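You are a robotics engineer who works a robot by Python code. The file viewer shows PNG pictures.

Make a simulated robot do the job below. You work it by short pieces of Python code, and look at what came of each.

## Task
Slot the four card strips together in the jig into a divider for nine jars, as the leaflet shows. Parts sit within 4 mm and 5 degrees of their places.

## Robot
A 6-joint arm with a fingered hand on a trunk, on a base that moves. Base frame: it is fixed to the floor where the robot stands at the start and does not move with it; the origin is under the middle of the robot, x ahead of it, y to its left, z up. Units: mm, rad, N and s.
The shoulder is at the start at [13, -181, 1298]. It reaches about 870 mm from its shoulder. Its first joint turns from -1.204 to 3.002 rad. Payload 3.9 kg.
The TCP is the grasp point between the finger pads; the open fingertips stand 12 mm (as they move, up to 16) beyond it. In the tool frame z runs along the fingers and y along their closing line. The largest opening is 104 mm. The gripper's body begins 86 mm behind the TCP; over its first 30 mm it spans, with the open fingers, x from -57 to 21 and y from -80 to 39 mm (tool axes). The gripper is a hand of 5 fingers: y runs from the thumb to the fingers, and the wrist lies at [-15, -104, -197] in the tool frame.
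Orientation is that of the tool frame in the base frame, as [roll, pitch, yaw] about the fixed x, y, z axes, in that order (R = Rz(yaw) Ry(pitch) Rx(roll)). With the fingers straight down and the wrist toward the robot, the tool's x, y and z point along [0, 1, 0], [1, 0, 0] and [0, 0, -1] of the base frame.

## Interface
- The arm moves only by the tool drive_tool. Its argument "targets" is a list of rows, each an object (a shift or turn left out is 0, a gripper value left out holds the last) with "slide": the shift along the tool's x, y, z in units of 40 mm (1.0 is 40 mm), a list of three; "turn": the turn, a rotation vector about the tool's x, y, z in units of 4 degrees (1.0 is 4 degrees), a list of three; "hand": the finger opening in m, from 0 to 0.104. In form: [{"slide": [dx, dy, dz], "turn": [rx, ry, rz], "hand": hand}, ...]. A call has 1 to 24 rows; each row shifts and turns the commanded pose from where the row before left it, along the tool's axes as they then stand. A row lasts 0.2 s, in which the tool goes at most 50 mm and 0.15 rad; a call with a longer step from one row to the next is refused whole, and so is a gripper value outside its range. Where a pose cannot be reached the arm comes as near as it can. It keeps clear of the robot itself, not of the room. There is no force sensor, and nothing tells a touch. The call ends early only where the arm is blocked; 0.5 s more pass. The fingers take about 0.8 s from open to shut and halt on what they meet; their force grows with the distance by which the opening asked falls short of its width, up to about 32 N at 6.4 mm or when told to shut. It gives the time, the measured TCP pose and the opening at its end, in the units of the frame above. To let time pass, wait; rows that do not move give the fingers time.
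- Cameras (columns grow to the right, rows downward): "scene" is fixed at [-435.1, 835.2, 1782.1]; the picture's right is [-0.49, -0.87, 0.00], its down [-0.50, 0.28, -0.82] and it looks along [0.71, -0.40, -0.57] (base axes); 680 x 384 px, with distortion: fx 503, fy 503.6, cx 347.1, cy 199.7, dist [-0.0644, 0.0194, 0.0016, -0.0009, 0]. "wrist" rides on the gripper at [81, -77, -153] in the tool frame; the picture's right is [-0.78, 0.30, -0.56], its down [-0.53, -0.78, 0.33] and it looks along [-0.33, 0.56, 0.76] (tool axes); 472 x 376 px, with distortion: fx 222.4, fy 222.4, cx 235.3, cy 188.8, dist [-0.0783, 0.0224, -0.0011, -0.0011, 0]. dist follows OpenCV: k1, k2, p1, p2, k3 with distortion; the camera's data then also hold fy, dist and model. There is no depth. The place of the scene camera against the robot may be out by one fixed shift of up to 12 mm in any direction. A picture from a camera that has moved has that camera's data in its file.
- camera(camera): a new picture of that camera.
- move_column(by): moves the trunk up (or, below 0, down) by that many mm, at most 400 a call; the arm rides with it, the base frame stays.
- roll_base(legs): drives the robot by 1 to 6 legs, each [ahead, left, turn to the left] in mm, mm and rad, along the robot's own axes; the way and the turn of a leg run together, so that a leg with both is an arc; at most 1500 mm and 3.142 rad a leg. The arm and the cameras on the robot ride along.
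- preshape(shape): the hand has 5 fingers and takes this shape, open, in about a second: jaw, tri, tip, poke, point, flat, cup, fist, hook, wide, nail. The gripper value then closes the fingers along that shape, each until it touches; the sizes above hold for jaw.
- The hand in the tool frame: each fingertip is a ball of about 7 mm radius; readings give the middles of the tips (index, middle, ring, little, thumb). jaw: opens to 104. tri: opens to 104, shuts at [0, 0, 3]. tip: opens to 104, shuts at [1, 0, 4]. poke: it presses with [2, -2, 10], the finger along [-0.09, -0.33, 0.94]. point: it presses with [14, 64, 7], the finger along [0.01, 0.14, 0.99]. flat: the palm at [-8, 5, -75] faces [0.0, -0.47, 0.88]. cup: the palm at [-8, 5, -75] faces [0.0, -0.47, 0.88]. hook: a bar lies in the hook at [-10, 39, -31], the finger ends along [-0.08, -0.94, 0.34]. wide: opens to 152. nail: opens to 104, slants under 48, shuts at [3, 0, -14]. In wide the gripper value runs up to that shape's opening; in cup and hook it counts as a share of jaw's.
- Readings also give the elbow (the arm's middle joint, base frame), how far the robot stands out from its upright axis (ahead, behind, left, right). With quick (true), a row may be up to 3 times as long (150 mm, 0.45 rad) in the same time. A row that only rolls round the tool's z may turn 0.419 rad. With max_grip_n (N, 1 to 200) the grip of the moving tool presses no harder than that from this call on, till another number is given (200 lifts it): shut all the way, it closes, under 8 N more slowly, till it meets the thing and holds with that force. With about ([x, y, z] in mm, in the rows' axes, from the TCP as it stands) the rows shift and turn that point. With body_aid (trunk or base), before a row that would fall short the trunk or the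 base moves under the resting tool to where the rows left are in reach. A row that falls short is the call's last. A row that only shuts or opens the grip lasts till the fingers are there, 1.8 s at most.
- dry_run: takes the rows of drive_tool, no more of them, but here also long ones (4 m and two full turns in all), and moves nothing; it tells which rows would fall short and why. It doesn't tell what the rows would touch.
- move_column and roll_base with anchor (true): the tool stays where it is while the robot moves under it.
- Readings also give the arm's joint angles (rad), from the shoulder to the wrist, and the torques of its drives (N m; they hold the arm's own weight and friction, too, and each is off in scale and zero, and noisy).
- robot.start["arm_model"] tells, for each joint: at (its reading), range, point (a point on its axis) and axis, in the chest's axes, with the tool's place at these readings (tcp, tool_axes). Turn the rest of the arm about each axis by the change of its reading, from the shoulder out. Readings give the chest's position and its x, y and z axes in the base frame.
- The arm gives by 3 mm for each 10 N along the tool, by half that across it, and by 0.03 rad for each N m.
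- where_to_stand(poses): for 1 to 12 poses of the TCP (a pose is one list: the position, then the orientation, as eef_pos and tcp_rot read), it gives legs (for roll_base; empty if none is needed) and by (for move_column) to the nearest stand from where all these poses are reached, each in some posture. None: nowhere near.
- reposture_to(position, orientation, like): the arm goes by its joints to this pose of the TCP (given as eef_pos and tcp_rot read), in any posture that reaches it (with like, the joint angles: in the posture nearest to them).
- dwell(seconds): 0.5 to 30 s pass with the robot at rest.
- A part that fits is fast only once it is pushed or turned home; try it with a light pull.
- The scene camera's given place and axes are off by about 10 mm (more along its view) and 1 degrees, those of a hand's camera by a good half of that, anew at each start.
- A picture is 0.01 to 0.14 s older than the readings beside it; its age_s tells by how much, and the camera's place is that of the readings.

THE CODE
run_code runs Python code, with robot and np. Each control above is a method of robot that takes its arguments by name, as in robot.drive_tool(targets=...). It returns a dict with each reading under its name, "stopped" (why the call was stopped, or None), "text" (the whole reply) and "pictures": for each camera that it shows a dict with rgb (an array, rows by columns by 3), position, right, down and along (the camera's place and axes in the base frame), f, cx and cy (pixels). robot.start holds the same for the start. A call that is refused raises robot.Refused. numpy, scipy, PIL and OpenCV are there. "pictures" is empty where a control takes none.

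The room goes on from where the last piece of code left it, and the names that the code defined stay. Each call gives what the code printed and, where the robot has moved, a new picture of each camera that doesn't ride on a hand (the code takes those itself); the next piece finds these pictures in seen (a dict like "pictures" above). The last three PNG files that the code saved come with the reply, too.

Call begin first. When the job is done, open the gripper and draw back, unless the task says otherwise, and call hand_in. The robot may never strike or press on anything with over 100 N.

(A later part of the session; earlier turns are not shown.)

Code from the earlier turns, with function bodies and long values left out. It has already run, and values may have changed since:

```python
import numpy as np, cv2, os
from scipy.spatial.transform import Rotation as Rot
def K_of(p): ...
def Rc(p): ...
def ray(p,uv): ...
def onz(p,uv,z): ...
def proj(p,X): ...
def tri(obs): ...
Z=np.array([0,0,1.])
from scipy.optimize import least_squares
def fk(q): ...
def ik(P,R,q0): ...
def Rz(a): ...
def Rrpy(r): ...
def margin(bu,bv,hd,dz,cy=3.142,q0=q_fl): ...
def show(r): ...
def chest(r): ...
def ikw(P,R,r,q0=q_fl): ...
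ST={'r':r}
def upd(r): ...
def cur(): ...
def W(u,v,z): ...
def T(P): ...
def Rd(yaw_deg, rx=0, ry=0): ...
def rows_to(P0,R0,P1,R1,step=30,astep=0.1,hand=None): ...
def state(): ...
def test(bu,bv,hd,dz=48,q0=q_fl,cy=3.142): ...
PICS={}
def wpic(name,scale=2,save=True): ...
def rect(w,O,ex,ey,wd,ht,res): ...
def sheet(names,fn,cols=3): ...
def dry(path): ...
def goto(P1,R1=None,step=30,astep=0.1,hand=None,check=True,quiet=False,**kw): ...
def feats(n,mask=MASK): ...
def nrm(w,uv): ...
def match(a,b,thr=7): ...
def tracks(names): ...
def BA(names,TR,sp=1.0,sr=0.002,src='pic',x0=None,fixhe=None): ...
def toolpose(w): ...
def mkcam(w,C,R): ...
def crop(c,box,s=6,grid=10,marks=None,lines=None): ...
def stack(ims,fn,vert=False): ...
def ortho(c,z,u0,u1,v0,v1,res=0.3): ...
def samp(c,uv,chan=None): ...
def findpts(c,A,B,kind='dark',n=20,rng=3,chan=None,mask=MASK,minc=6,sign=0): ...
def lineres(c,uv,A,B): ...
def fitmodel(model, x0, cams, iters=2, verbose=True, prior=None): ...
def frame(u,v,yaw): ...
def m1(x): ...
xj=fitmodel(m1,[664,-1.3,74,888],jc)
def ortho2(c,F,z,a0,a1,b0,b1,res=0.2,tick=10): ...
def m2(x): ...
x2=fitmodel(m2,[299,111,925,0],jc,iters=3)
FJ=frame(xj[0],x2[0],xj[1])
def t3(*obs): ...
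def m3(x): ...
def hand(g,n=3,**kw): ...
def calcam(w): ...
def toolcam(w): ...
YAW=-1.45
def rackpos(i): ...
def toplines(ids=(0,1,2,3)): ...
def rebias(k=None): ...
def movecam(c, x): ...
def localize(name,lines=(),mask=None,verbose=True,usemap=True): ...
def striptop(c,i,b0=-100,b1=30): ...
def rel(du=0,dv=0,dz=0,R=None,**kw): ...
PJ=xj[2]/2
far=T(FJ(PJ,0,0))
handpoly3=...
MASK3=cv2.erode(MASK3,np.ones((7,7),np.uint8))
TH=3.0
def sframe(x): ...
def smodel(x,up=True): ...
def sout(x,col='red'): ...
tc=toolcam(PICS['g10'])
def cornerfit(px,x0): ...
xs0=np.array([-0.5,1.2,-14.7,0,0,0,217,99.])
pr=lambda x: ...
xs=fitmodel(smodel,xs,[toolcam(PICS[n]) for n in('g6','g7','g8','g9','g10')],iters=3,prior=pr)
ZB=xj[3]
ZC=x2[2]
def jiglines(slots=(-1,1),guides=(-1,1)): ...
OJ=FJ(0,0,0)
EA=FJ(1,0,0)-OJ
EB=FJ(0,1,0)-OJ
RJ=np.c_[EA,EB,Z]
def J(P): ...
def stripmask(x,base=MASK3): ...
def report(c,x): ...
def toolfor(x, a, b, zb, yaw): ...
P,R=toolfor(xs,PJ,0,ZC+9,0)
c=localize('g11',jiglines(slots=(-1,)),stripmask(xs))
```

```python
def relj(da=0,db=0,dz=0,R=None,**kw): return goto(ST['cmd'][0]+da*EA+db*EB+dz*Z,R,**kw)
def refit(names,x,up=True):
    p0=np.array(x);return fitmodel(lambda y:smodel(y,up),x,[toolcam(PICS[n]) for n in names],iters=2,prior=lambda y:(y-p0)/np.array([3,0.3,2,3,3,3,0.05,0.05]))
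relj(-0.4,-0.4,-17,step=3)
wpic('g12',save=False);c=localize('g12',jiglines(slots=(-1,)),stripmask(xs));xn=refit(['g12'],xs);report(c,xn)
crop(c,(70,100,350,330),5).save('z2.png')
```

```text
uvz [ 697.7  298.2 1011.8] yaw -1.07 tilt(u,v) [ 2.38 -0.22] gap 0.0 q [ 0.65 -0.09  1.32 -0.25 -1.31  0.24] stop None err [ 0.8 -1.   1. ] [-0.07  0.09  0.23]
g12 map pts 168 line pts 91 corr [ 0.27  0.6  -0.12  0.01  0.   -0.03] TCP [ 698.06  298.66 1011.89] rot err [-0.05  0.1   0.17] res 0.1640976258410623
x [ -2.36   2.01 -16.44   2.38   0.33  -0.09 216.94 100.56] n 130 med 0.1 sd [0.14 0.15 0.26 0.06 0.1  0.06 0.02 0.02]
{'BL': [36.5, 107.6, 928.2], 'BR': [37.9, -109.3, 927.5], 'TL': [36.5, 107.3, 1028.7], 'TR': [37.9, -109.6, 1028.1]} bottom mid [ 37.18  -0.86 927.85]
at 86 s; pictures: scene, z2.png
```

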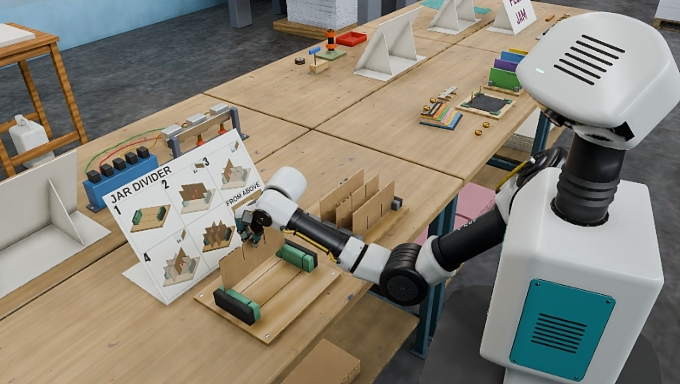

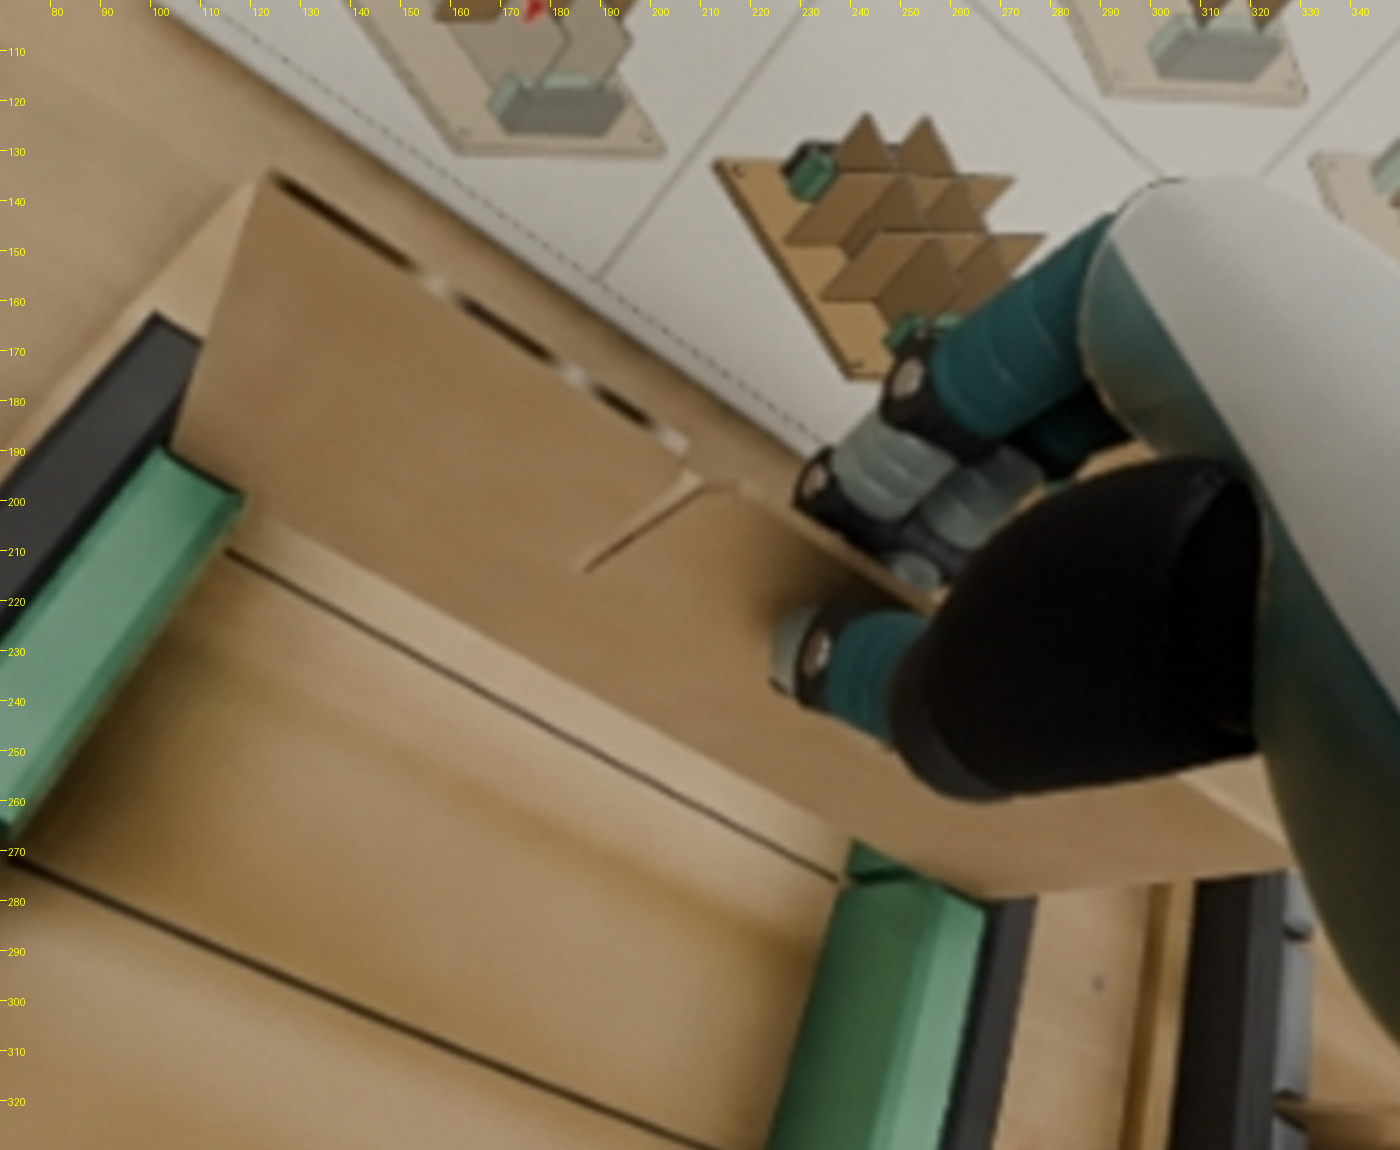

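```python
relj(-0.5,0.5,-30,step=4)
wpic('g13',save=False);c=localize('g13',jiglines(slots=(-1,),guides=(-1,)),stripmask(xs));xn=refit(['g13'],xs);report(c,xn);print(ST['r']['joint torques'])
relj(0,0,-6.5,step=2)
wpic('g14',save=False);c=localize('g14',jiglines(slots=(-1,),guides=(-1,)),stripmask(xs));xn=refit(['g14'],xs);report(c,xn);print(ST['r']['joint torques'])
crop(c,(70,100,350,330),5).save('z2.png')
```

```text
uvz [697.3 298.6 982.6] yaw -1.07 tilt(u,v) [ 2.38 -0.22] gap 0.0 q [ 0.62 -0.09  1.28 -0.25 -1.23  0.26] stop None err [ 0.9 -1.1  1.8] [-0.07  0.09  0.23]
g13 map pts 157 line pts 66 corr [0.1  0.54 0.26 0.03 0.06 0.02] TCP [697.57 299.14 982.94] rot err [-0.02  0.16  0.15] res 0.20988237787863598
x [ -0.75   3.3  -13.47   3.77  -0.89   0.62 216.93 100.56] n 115 med 0.1 sd [0.22 0.28 0.43 0.1  0.18 0.09 0.02 0.02]
{'BL': [36.2, 107.6, 894.1], 'BR': [34.9, -109.3, 897.9], 'TL': [38.8, 109.4, 994.6], 'TR': [37.4, -107.5, 998.4]} bottom mid [ 35.54  -0.83 896.03]
[21.93, -0.03, -0.05, 7.48, -1.24, 1.04, 0.08]
uvz [697.1 298.5 974.1] yaw -1.07 tilt(u,v) [ 2.38 -0.22] gap 0.0 q [ 0.62 -0.09  1.26 -0.25 -1.22  0.26] stop None err [ 0.6 -1.2 -0.2] [-0.07  0.09  0.23]
g14 map pts 141 line pts 67 corr [-0.11  0.05  1.34 -0.03  0.05 -0.03] TCP [697.53 299.56 976.14] rot err [-0.05  0.15  0.14] res 0.18258331835459876
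x [ -1.26   2.13 -15.12   2.17  -0.36   0.49 216.93 100.56] n 109 med 0.17 sd [0.13 0.08 0.31 0.07 0.15 0.08 0.01 0.01]
{'BL': [37.5, 108.4, 889.8], 'BR': [36.6, -108.5, 891.7], 'TL': [37.3, 109.3, 990.4], 'TR': [36.4, -107.6, 992.3]} bottom mid [ 37.09  -0.05 890.79]
[21.75, 0.17, 0.0, 7.85, -1.25, 1.06, 0.08]
at 89 s; pictures: scene, z2.png
```

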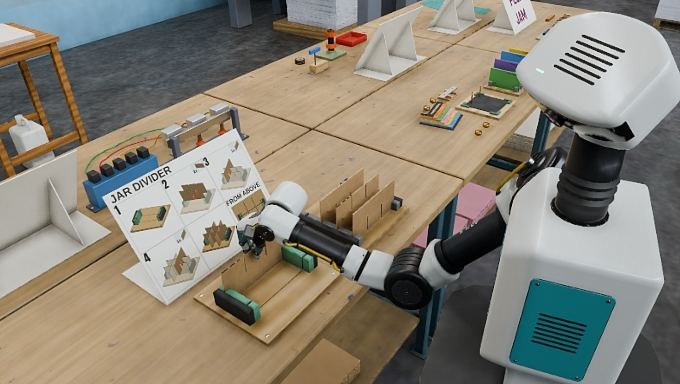

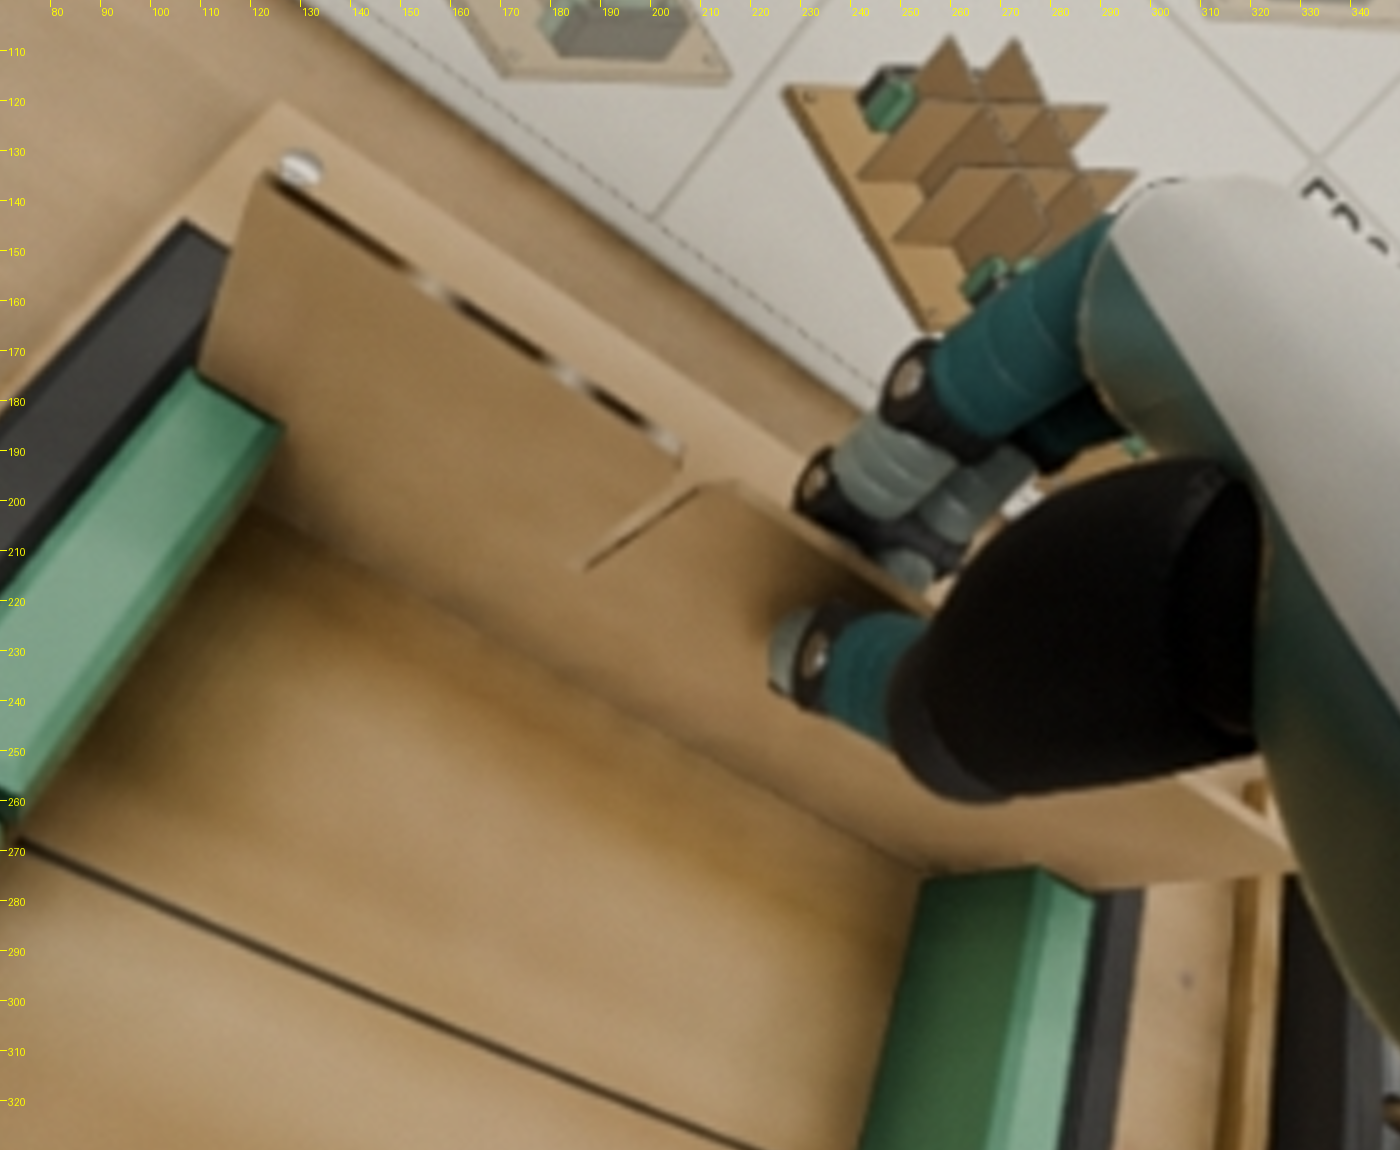

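```python
relj(0,0,-1.5,step=2);print(ST['r']['joint torques'])
hand(12,2);hand(30,2)
relj(0,0,50,step=12)
wpic('g15',save=False);c=localize('g15',jiglines(slots=(-1,),guides=(-1,)))
def placed(a,b,yaw,zt=990.5,col='red',L=108.5):
    F=frame(*T(FJ(a,b,0))[:2],xj[1]+yaw)
    return [(F(-1.5,-L,zt),F(-1.5,L,zt),col),(F(1.5,-L,zt),F(1.5,L,zt),col),(F(-1.5,L,zt),F(-1.5,L,zt-99),col),(F(-1.5,-L,zt),F(-1.5,-L,zt-99),col)]
crop(c,(70,120,350,350),5,lines=placed(PJ,0,0)).save('z2.png')
```

```text
uvz [696.1 298.9 975.1] yaw -1.07 tilt(u,v) [ 2.38 -0.27] gap 0.0 q [ 0.62 -0.09  1.26 -0.25 -1.21  0.26] stop None err [-0.3 -0.9  2.3] [-0.12  0.09  0.23]
[23.37, 0.04, 0.19, 7.32, -1.25, 1.13, 0.14]
gap 13.2 [[8.8, 13.0, 3.8], [-9.1, 12.9, 4.0], [-24.8, -7.5, -55.8], [-36.4, -8.9, -61.6], [-0.1, -14.7, 2.5]] None
gap 30.8 [[9.2, 21.5, 3.5], [-9.2, 21.8, 4.4], [-24.8, -7.5, -55.8], [-37.8, -7.6, -61.7], [0.3, -22.9, 3.1]] None
uvz [ 694.7  299.1 1024.1] yaw -1.18 tilt(u,v) [ 2.55 -0.22] gap 30.8 q [ 0.67 -0.09  1.35 -0.25 -1.34  0.23] stop None err [-1.7 -0.6  1.3] [-0.07 -0.08  0.11]
g15 map pts 157 line pts 66 corr [ 0.79  0.12  0.24 -0.07  0.05 -0.01] TCP [ 696.67  299.65 1024.39] rot err [-0.12  0.02  0.15] res 0.19390331015801998
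at 93 s; pictures: scene, z2.png
```

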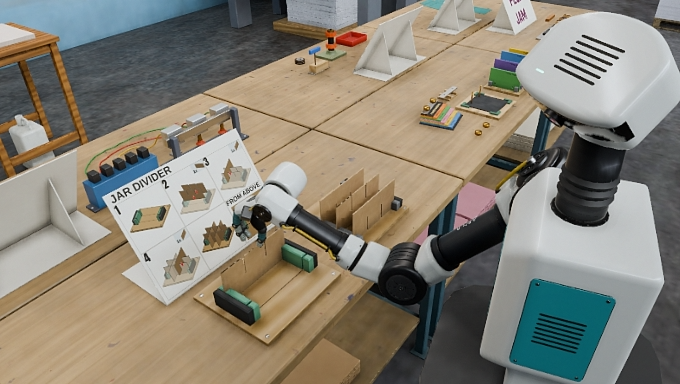

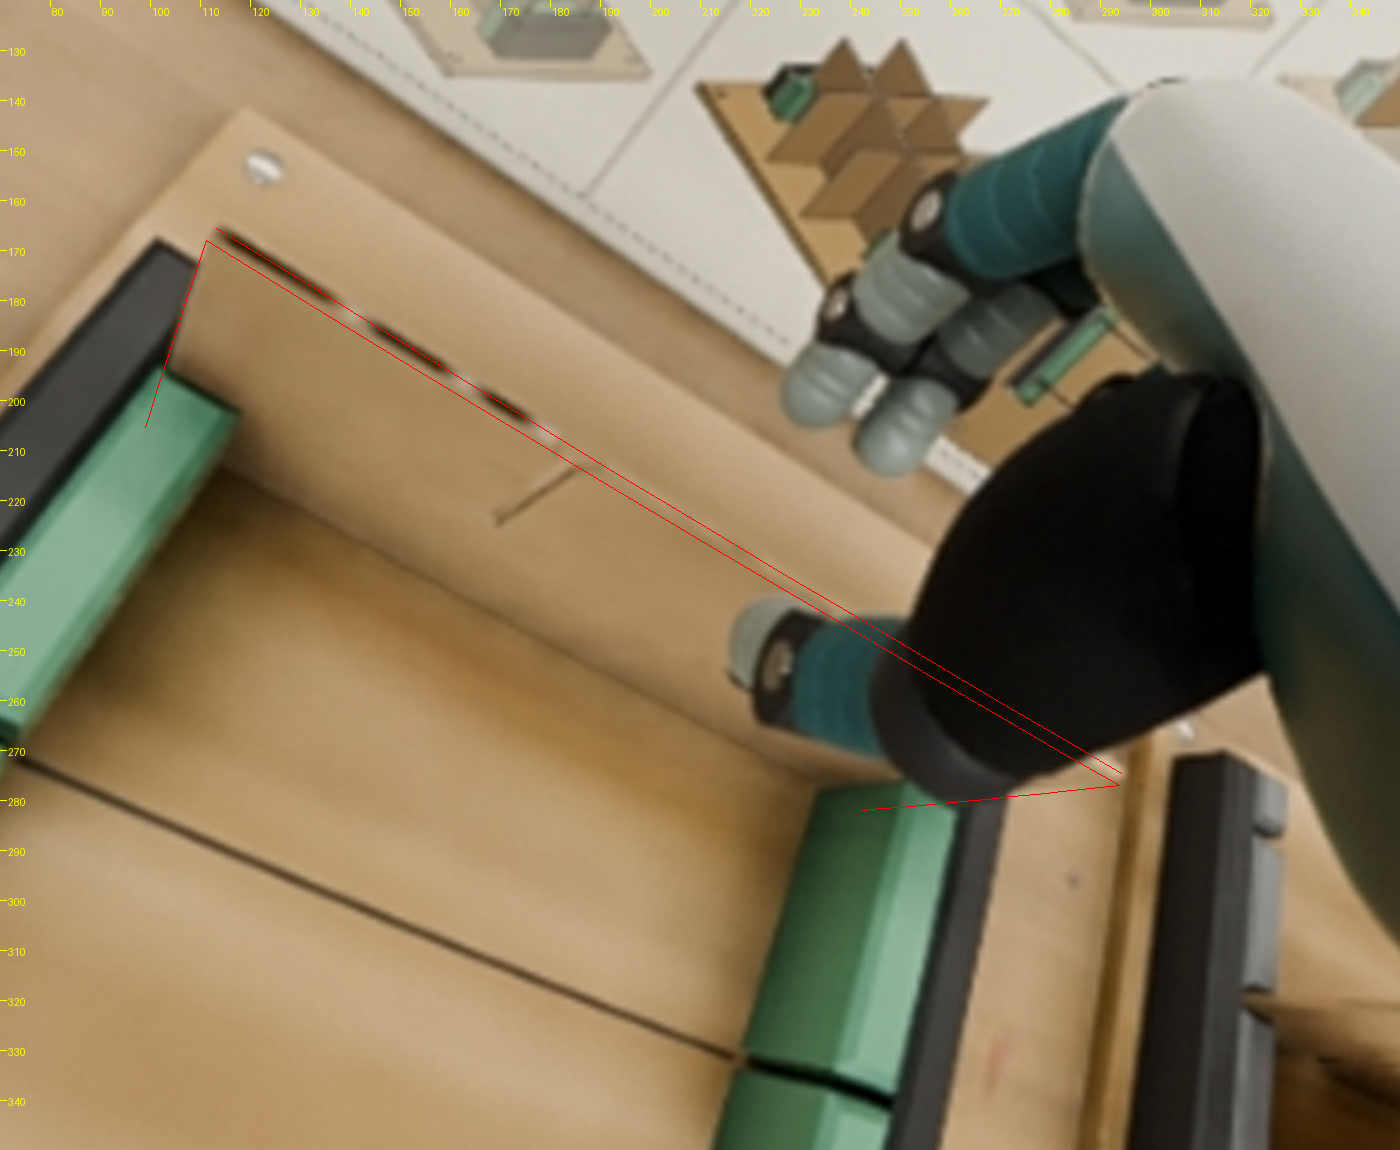

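```python
relj(0,0,25,R=Rd(YAW))
u,v=rackpos(1)
goto(W(660,100,1050),Rd(YAW));goto(W(u-2.8,v,1040));goto(W(u-2.8,v,1005),step=12)
wpic('i1',save=False);c=localize('i1');striptop(c,1,-100,25);striptop(c,2,-100,100)
crop(c,(40,110,330,376),5,10,lines=toplines((0,1,2))).save('z1.png')
```

```text
uvz [ 697.3  299.3 1050. ] yaw -1.25 tilt(u,v) [ 0.03 -0.17] gap 30.8 q [ 0.73 -0.09  1.34 -0.23 -1.44  0.23] stop None err [ 0.9 -0.4  2.2] [-0.17 -0.03  0.2 ]
uvz [ 660.7   97.3 1052.4] yaw -1.25 tilt(u,v) [ 0.03 -0.17] gap 30.8 q [ 0.52  0.45  1.62  0.3  -1.51  0.21] stop None err [ 0.7 -2.7  2.4] [-0.17 -0.03  0.2 ]
uvz [ 624.1  -61.1 1042.1] yaw -1.25 tilt(u,v) [ 0.03 -0.06] gap 30.9 q [ 0.27  0.96  1.56  0.81 -1.2   0.23] stop None err [-0.4 -0.4  2.1] [-0.06 -0.03  0.2 ]
uvz [ 625.3  -62.4 1006.2] yaw -1.25 tilt(u,v) [ 0.03 -0.17] gap 30.9 q [ 0.25  0.9   1.5   0.76 -1.14  0.19] stop None err [ 0.8 -1.6  1.2] [-0.17 -0.03  0.2 ]
i1 map pts 62 line pts 0 corr [-0.28  0.58 -0.89  0.01 -0.05 -0.09] TCP [ 624.89  -61.6  1005.59] rot err [-0.16 -0.06  0.12] res 0.22971729073956457
x [627.18  -1.47] n 3 med 0.0 sd [1.39 3.63]
x [681.3   -1.74] n 17 med 0.1 sd [0.26 0.24]
at 98 s; pictures: scene, z1.png
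```

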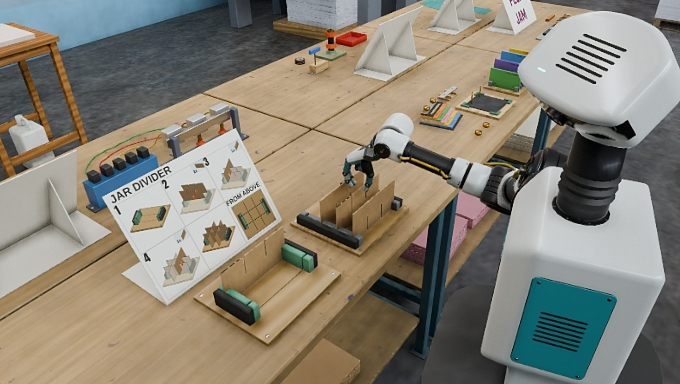

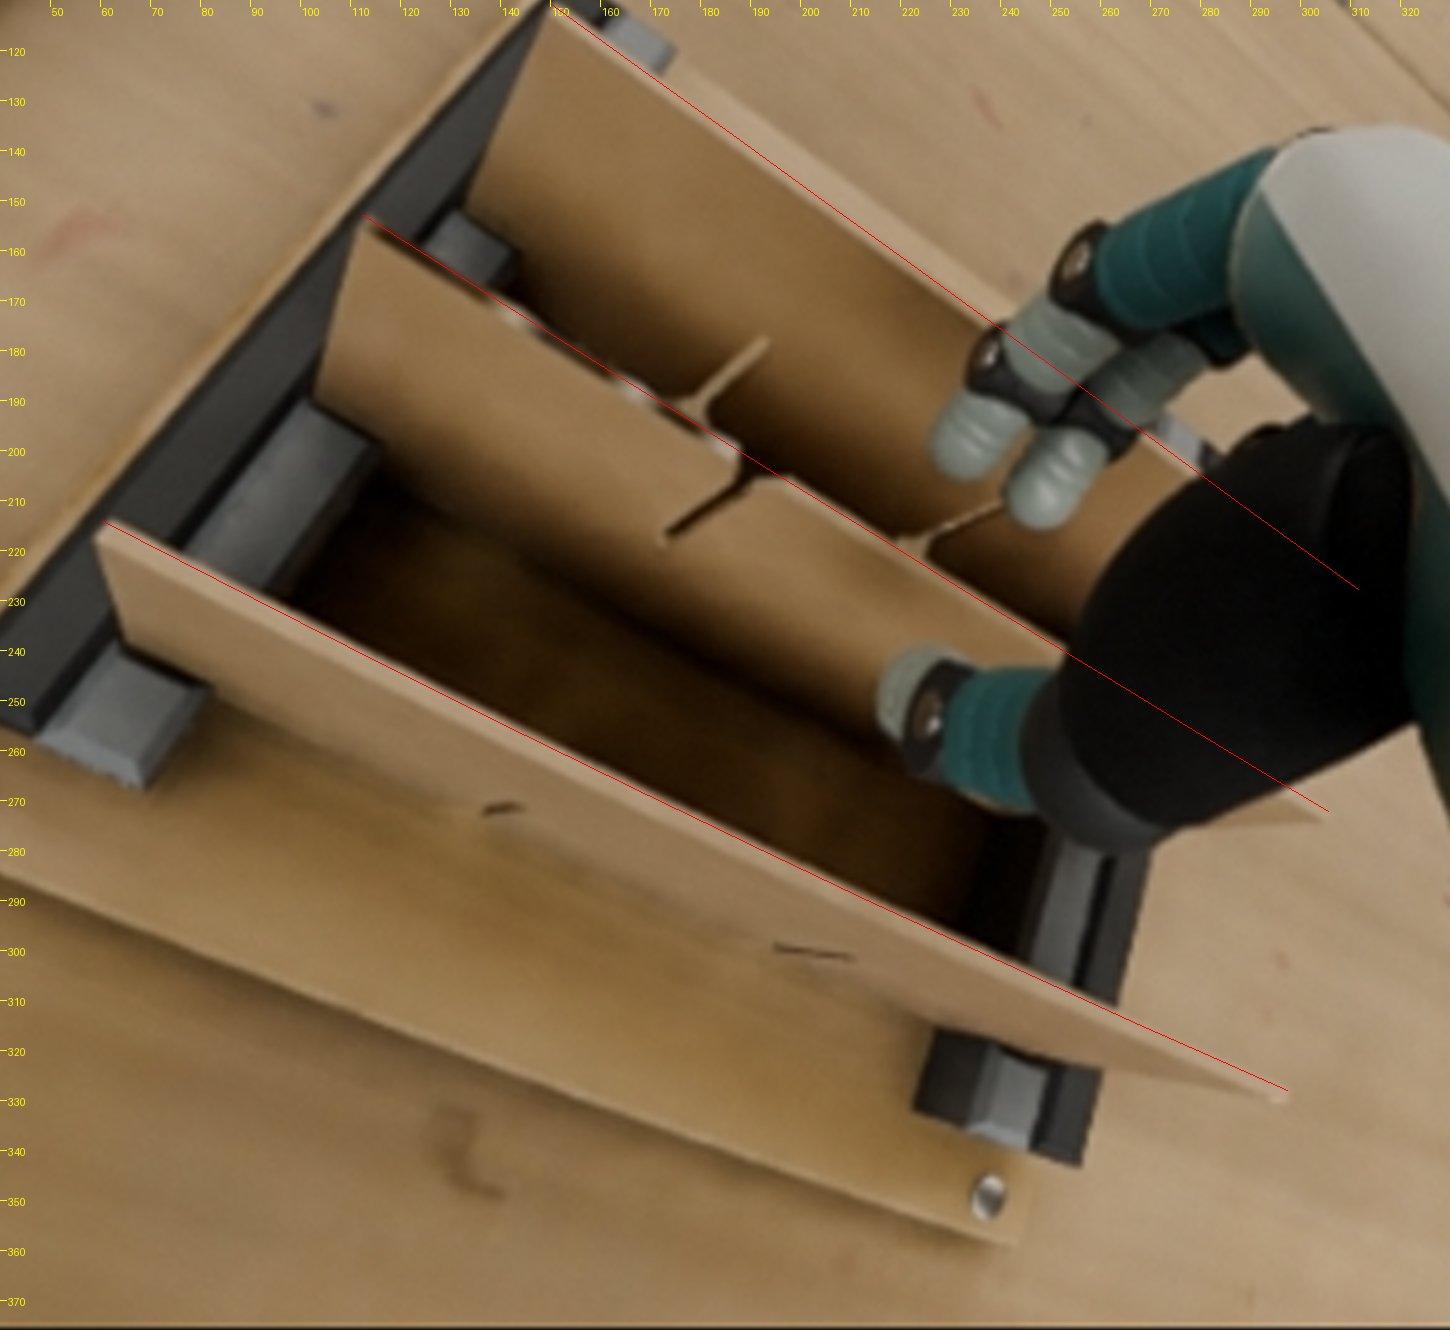

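```python
rel(0.7,0,-30.5,step=8)
hand(12,2);r=hand(0,4,max_grip_n=20)
wpic('i2',save=False);c=localize('i2',mask=MASK3)
rel(0,0,20,step=5);rel(0,0,30,step=8);rel(0,0,68,step=15);wpic('i3',save=False)
stack([crop(PICS[n],(80,110,340,310),3) for n in('i2','i3')],'z1.png')
```

```text
uvz [625.6 -61.2 975.8] yaw -1.31 tilt(u,v) [ 0.03 -0.17] gap 30.9 q [ 0.24  0.85  1.45  0.72 -1.09  0.16] stop None err [ 0.4 -0.5  1.3] [-0.17 -0.03  0.14]
gap 12.0 [[9.1, 12.7, 3.3], [-8.5, 14.0, 3.9], [-24.8, -7.5, -55.8], [-37.8, -7.6, -61.7], [0.1, -15.4, 3.2]] None
gap 0.2 [[6.4, 5.8, 3.0], [-7.2, 5.8, 3.6], [-25.1, -7.3, -63.0], [-36.3, -7.2, -67.5], [-0.1, -6.2, 2.2]] None
i2 map pts 55 line pts 0 corr [ 0.35  0.32 -0.36  0.03 -0.01 -0.11] TCP [625.34 -60.39 976.12] rot err [-0.3  -0.08  0.14] res 0.24647617800003216
uvz [624.8 -62.1 997.1] yaw -1.25 tilt(u,v) [ 0.14 -0.29] gap 1.2 q [ 0.25  0.88  1.49  0.75 -1.13  0.18] stop None err [-0.4 -1.4  2.6] [-0.29 -0.14  0.2 ]
uvz [ 625.   -62.1 1026.6] yaw -1.25 tilt(u,v) [ 0.14 -0.29] gap 0.2 q [ 0.26  0.93  1.54  0.78 -1.18  0.21] stop None err [-0.3 -1.4  2.1] [-0.29 -0.14  0.2 ]
uvz [ 623.8  -59.6 1093.1] yaw -1.25 tilt(u,v) [ 0.03 -0.29] gap 0.0 q [ 0.33  1.02  1.62  0.85 -1.3   0.27] stop None err [-1.4  1.1  0.6] [-0.29 -0.03  0.2 ]
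at 107 s; pictures: scene, z1.png
```

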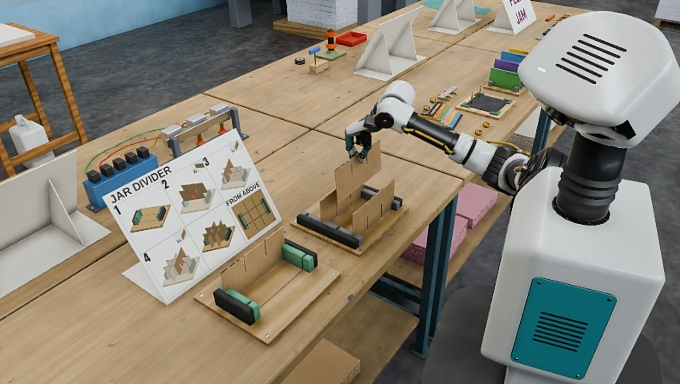

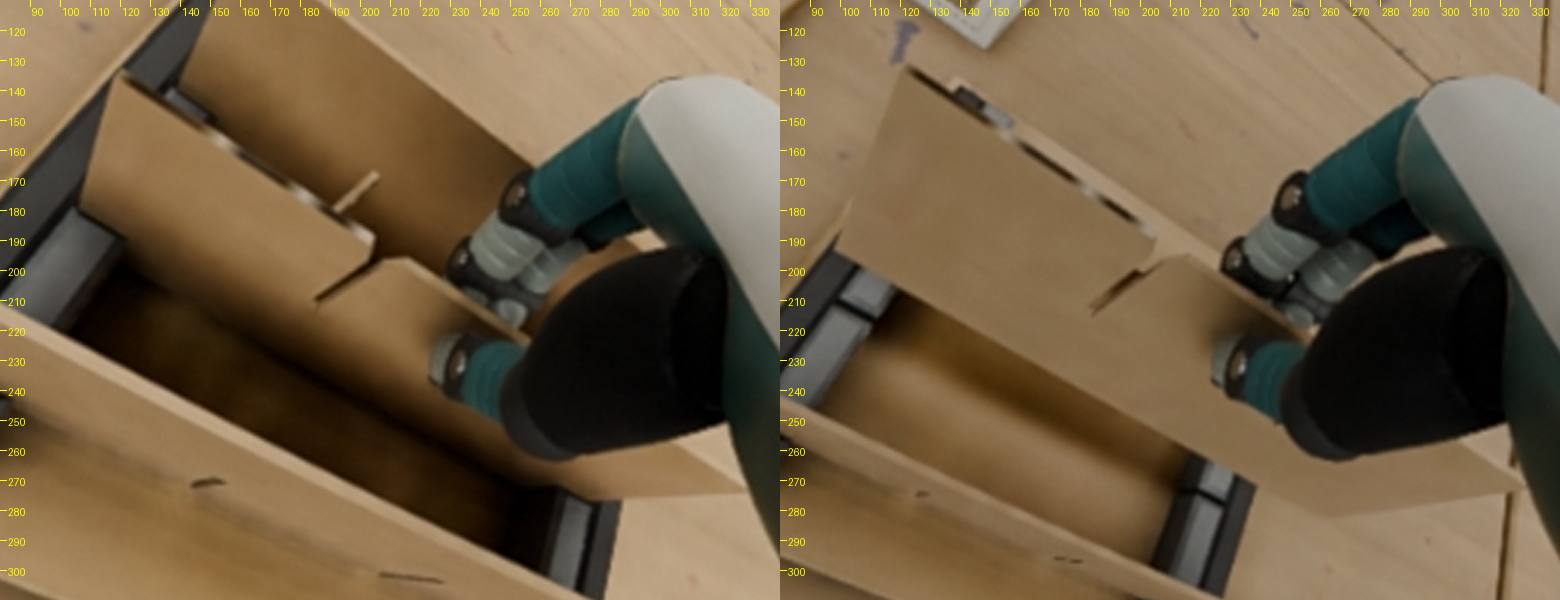

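```python
near=T(FJ(-PJ,0,0));print(near)
goto(W(626,60,1093));wpic('i4',save=False)
goto(W(628,190,1085));wpic('i5',save=False)
goto(W(near[0]+3,near[1],1075));wpic('i6',save=False)
goto(W(near[0]+3,near[1],1045),step=15);wpic('i7',save=False)
xs0=np.array([-0.5,1.2,-14.7,0,0,0,216.93,100.3])
xs=cornerfit([(121.5,133.5),(98.5,193.5),(261,282.5)],xs0);print(xs)
pr=lambda x:(x-xs0)/np.array([5,0.7,1.0,8,5,5,0.3,0.3])
xs=fitmodel(smodel,xs,[toolcam(PICS[n]) for n in('i3','i4','i5','i6','i7')],iters=3,prior=pr)
for n in('i3','i5','i7'): refit([n],xs)
c=localize('i7',jiglines(slots=(-1,),guides=(-1,)),stripmask(xs));report(c,xs)
crop(toolcam(PICS['i7']),(70,100,350,330),5,lines=sout(xs)).save('z2.png')
```

```text
[625.69 299.31   0.  ]
uvz [ 625.2   58.9 1095.3] yaw -1.31 tilt(u,v) [ 0.03 -0.17] gap 0.0 q [ 0.45  0.67  1.8   0.51 -1.58  0.33] stop None err [-0.8 -1.1  2.3] [-0.17 -0.03  0.14]
uvz [ 629.5  191.4 1086.9] yaw -1.31 tilt(u,v) [ 0.03 -0.29] gap 0.0 q [ 0.56  0.18  1.79  0.04 -1.72  0.2 ] stop None err [1.5 1.4 1.9] [-0.29 -0.03  0.14]
uvz [ 628.3  296.8 1076. ] yaw -1.25 tilt(u,v) [ 0.03 -0.29] gap 0.0 q [ 0.6  -0.15  1.68 -0.3  -1.64  0.16] stop None err [-0.4 -2.5  1. ] [-0.29 -0.03  0.2 ]
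uvz [ 627.5  298.9 1046.8] yaw -1.25 tilt(u,v) [ 0.03 -0.17] gap 0.0 q [ 0.55 -0.15  1.66 -0.3  -1.57  0.17] stop None err [-1.2 -0.4  1.8] [-0.17 -0.03  0.2 ]
[ -1.48   2.22 -15.68   4.99   1.24  -0.08 216.52 100.86]
x [ -1.62   1.22 -16.84   5.32   1.64  -0.82 216.94 100.28] n 387 med 0.52 sd [0.15 0.11 0.25 0.06 0.09 0.06 0.09 0.09]
x [ -1.03   1.99 -15.65   5.26   1.37  -0.06 216.94 100.28] n 130 med 0.09 sd [0.16 0.19 0.29 0.08 0.15 0.08 0.02 0.01]
x [  0.25   1.21 -17.5    6.21   1.62  -1.08 216.94 100.28] n 45 med 0.19 sd [0.3  0.09 0.29 0.14 0.23 0.16 0.02 0.02]
x [ -1.1    1.22 -16.13   5.86  -0.21  -0.76 216.94 100.28] n 68 med 0.38 sd [0.21 0.09 1.1  0.21 0.14 0.19 0.02 0.02]
i7 map pts 173 line pts 25 corr [ 1.44  0.42 -0.09 -0.03 -0.03  0.01] TCP [ 628.68  299.16 1045.93] rot err [-0.24 -0.02  0.17] res 0.1800135227465468
{'BL': [-43.3, 109.2, 965.7], 'BR': [-39.9, -107.7, 960.2], 'TL': [-34.0, 106.8, 1065.5], 'TR': [-30.6, -110.1, 1060.1]} bottom mid [-41.59   0.73 962.96]
at 113 s; pictures: scene, z2.png
```

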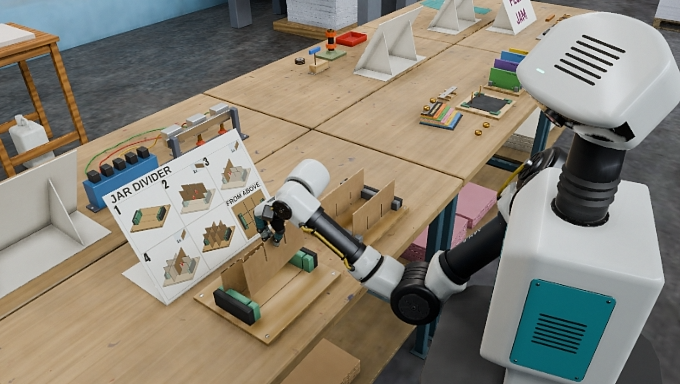

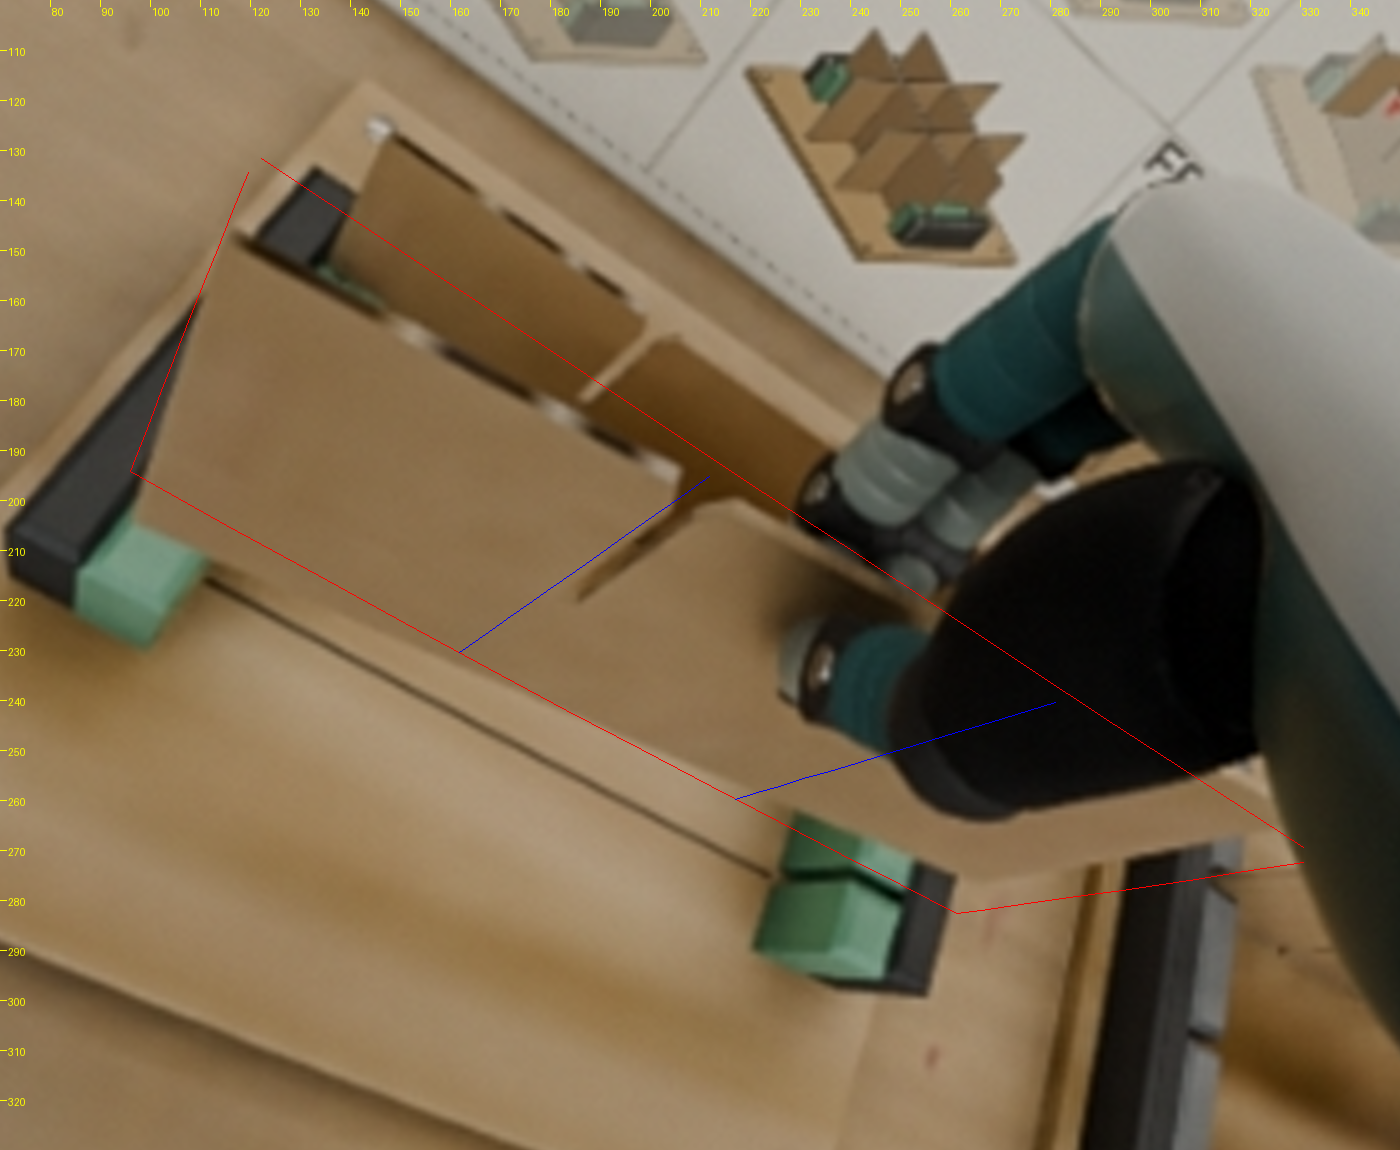

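```python
for n in('i2','i3','i4','i5','i6','i7'): print(n,PICS[n]['r']['t'],PICS[n]['r']['fingertips'],PICS[n]['r']['finger_gap'])
r=upd(robot.dwell(seconds=1.5));wpic('i8',save=False);print(r['fingertips'])
stack([stack([crop(PICS[n],(90,120,340,300),2,0) for n in ns],None) for ns in(('i3','i4','i5'),('i6','i7','i8'))],'z1.png',True)
```

```text
i2 102.8 [[6.4, 5.8, 3.0], [-7.2, 5.8, 3.6], [-25.1, -7.3, -63.0], [-36.3, -7.2, -67.5], [-0.1, -6.2, 2.2]] 0.2
i3 106.9 [[8.4, 6.7, 4.0], [-10.2, 6.5, 3.8], [-25.5, -3.8, -65.0], [-36.3, -5.1, -70.0], [-1.3, -5.9, 2.7]] 0.0
i4 108.6 [[8.4, 6.7, 4.0], [-10.2, 6.5, 3.8], [-25.5, -3.8, -65.0], [-36.3, -5.1, -70.0], [-1.3, -5.9, 2.7]] 0.0
i5 110.2 [[11.5, 2.1, 1.0], [-10.0, 7.2, 4.3], [-25.5, -3.8, -65.0], [-36.3, -5.1, -70.0], [-2.4, -6.5, 3.1]] 0.0
i6 111.7 [[6.1, 3.7, 3.3], [-9.9, 5.7, 3.1], [-25.5, -3.8, -65.0], [-36.3, -5.1, -70.0], [-3.6, -7.1, 2.1]] 0.0
i7 112.7 [[6.5, 4.5, 2.7], [-9.9, 5.7, 3.1], [-25.5, -3.8, -65.0], [-36.3, -5.1, -70.0], [-3.6, -7.1, 2.1]] 0.0
[[7.6, 5.4, 3.4], [-10.1, 5.9, 2.6], [-25.5, -3.8, -65.0], [-36.3, -5.1, -70.0], [-1.5, -7.2, 2.0]]
at 114 s; pictures: scene, z1.png
```

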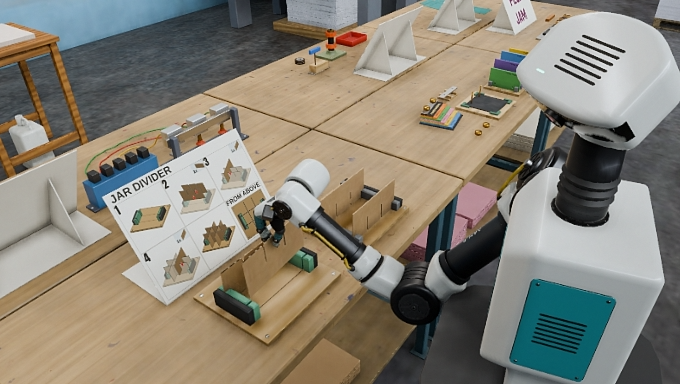

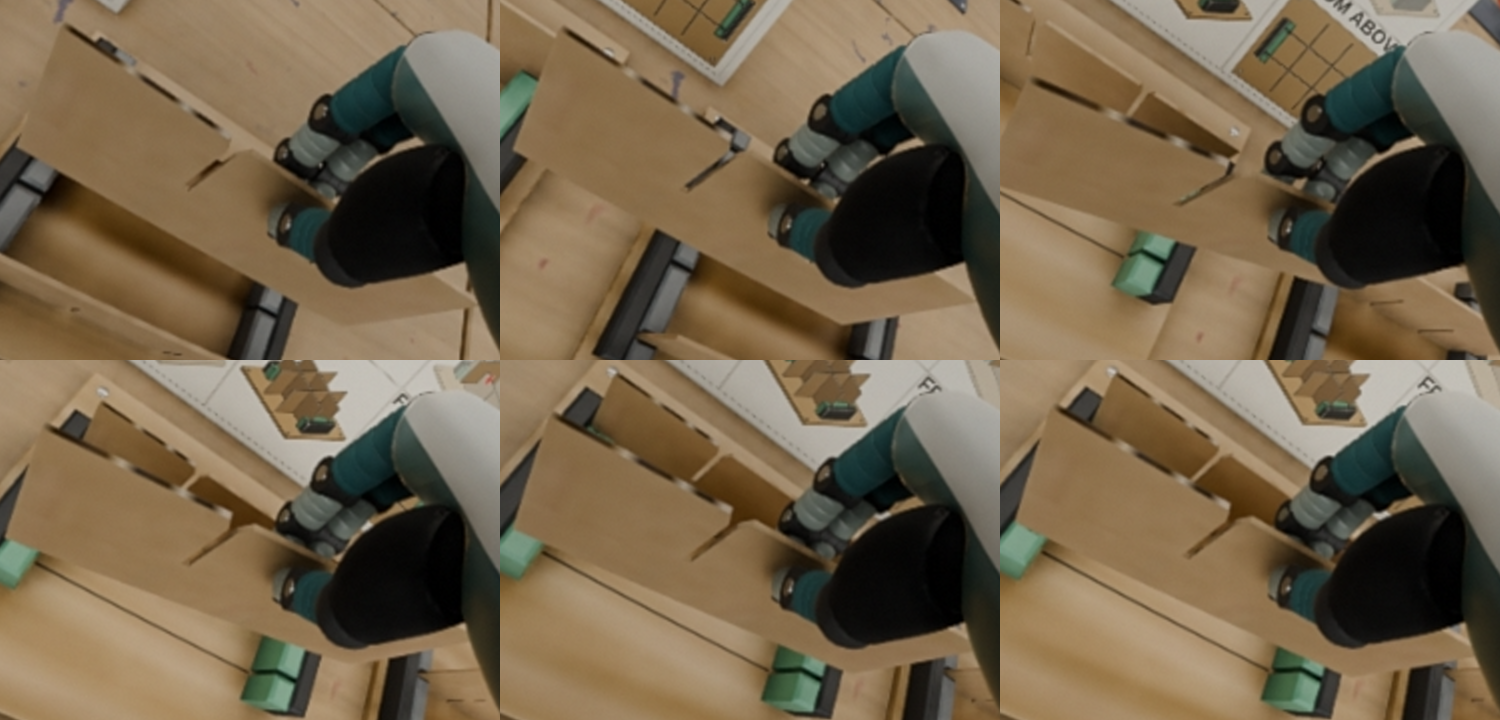

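```python
ns=[]
for k in range(6):
    r=upd(robot.dwell(seconds=1.0));n='j%d'%k;wpic(n,save=False);ns.append(n);print(r['t'],np.array(r['fingertips'])[[0,1,4]].tolist())
stack([stack([crop(PICS[n],(90,120,340,300),2,0) for n in q_],None) for q_ in(ns[:3],ns[3:])],'z1.png',True)
```

```text
115.2 [[7.8, 7.7, 4.1], [-9.1, 3.9, 3.5], [0.7, -6.5, 3.2]]
116.2 [[8.7, 6.4, 2.9], [-6.4, 5.1, 2.2], [2.3, -6.4, 1.9]]
117.2 [[9.2, 4.3, 3.9], [-7.3, 6.5, 3.1], [1.1, -6.7, 1.7]]
118.2 [[9.2, 4.3, 3.9], [-7.3, 6.5, 3.1], [1.1, -6.7, 1.7]]
119.2 [[7.6, 5.6, 3.7], [-7.7, 4.7, 4.1], [0.8, -6.2, 1.4]]
120.2 [[7.6, 5.6, 3.7], [-7.6, 5.5, 4.0], [0.8, -6.2, 1.4]]
at 120 s; pictures: scene, z1.png
```

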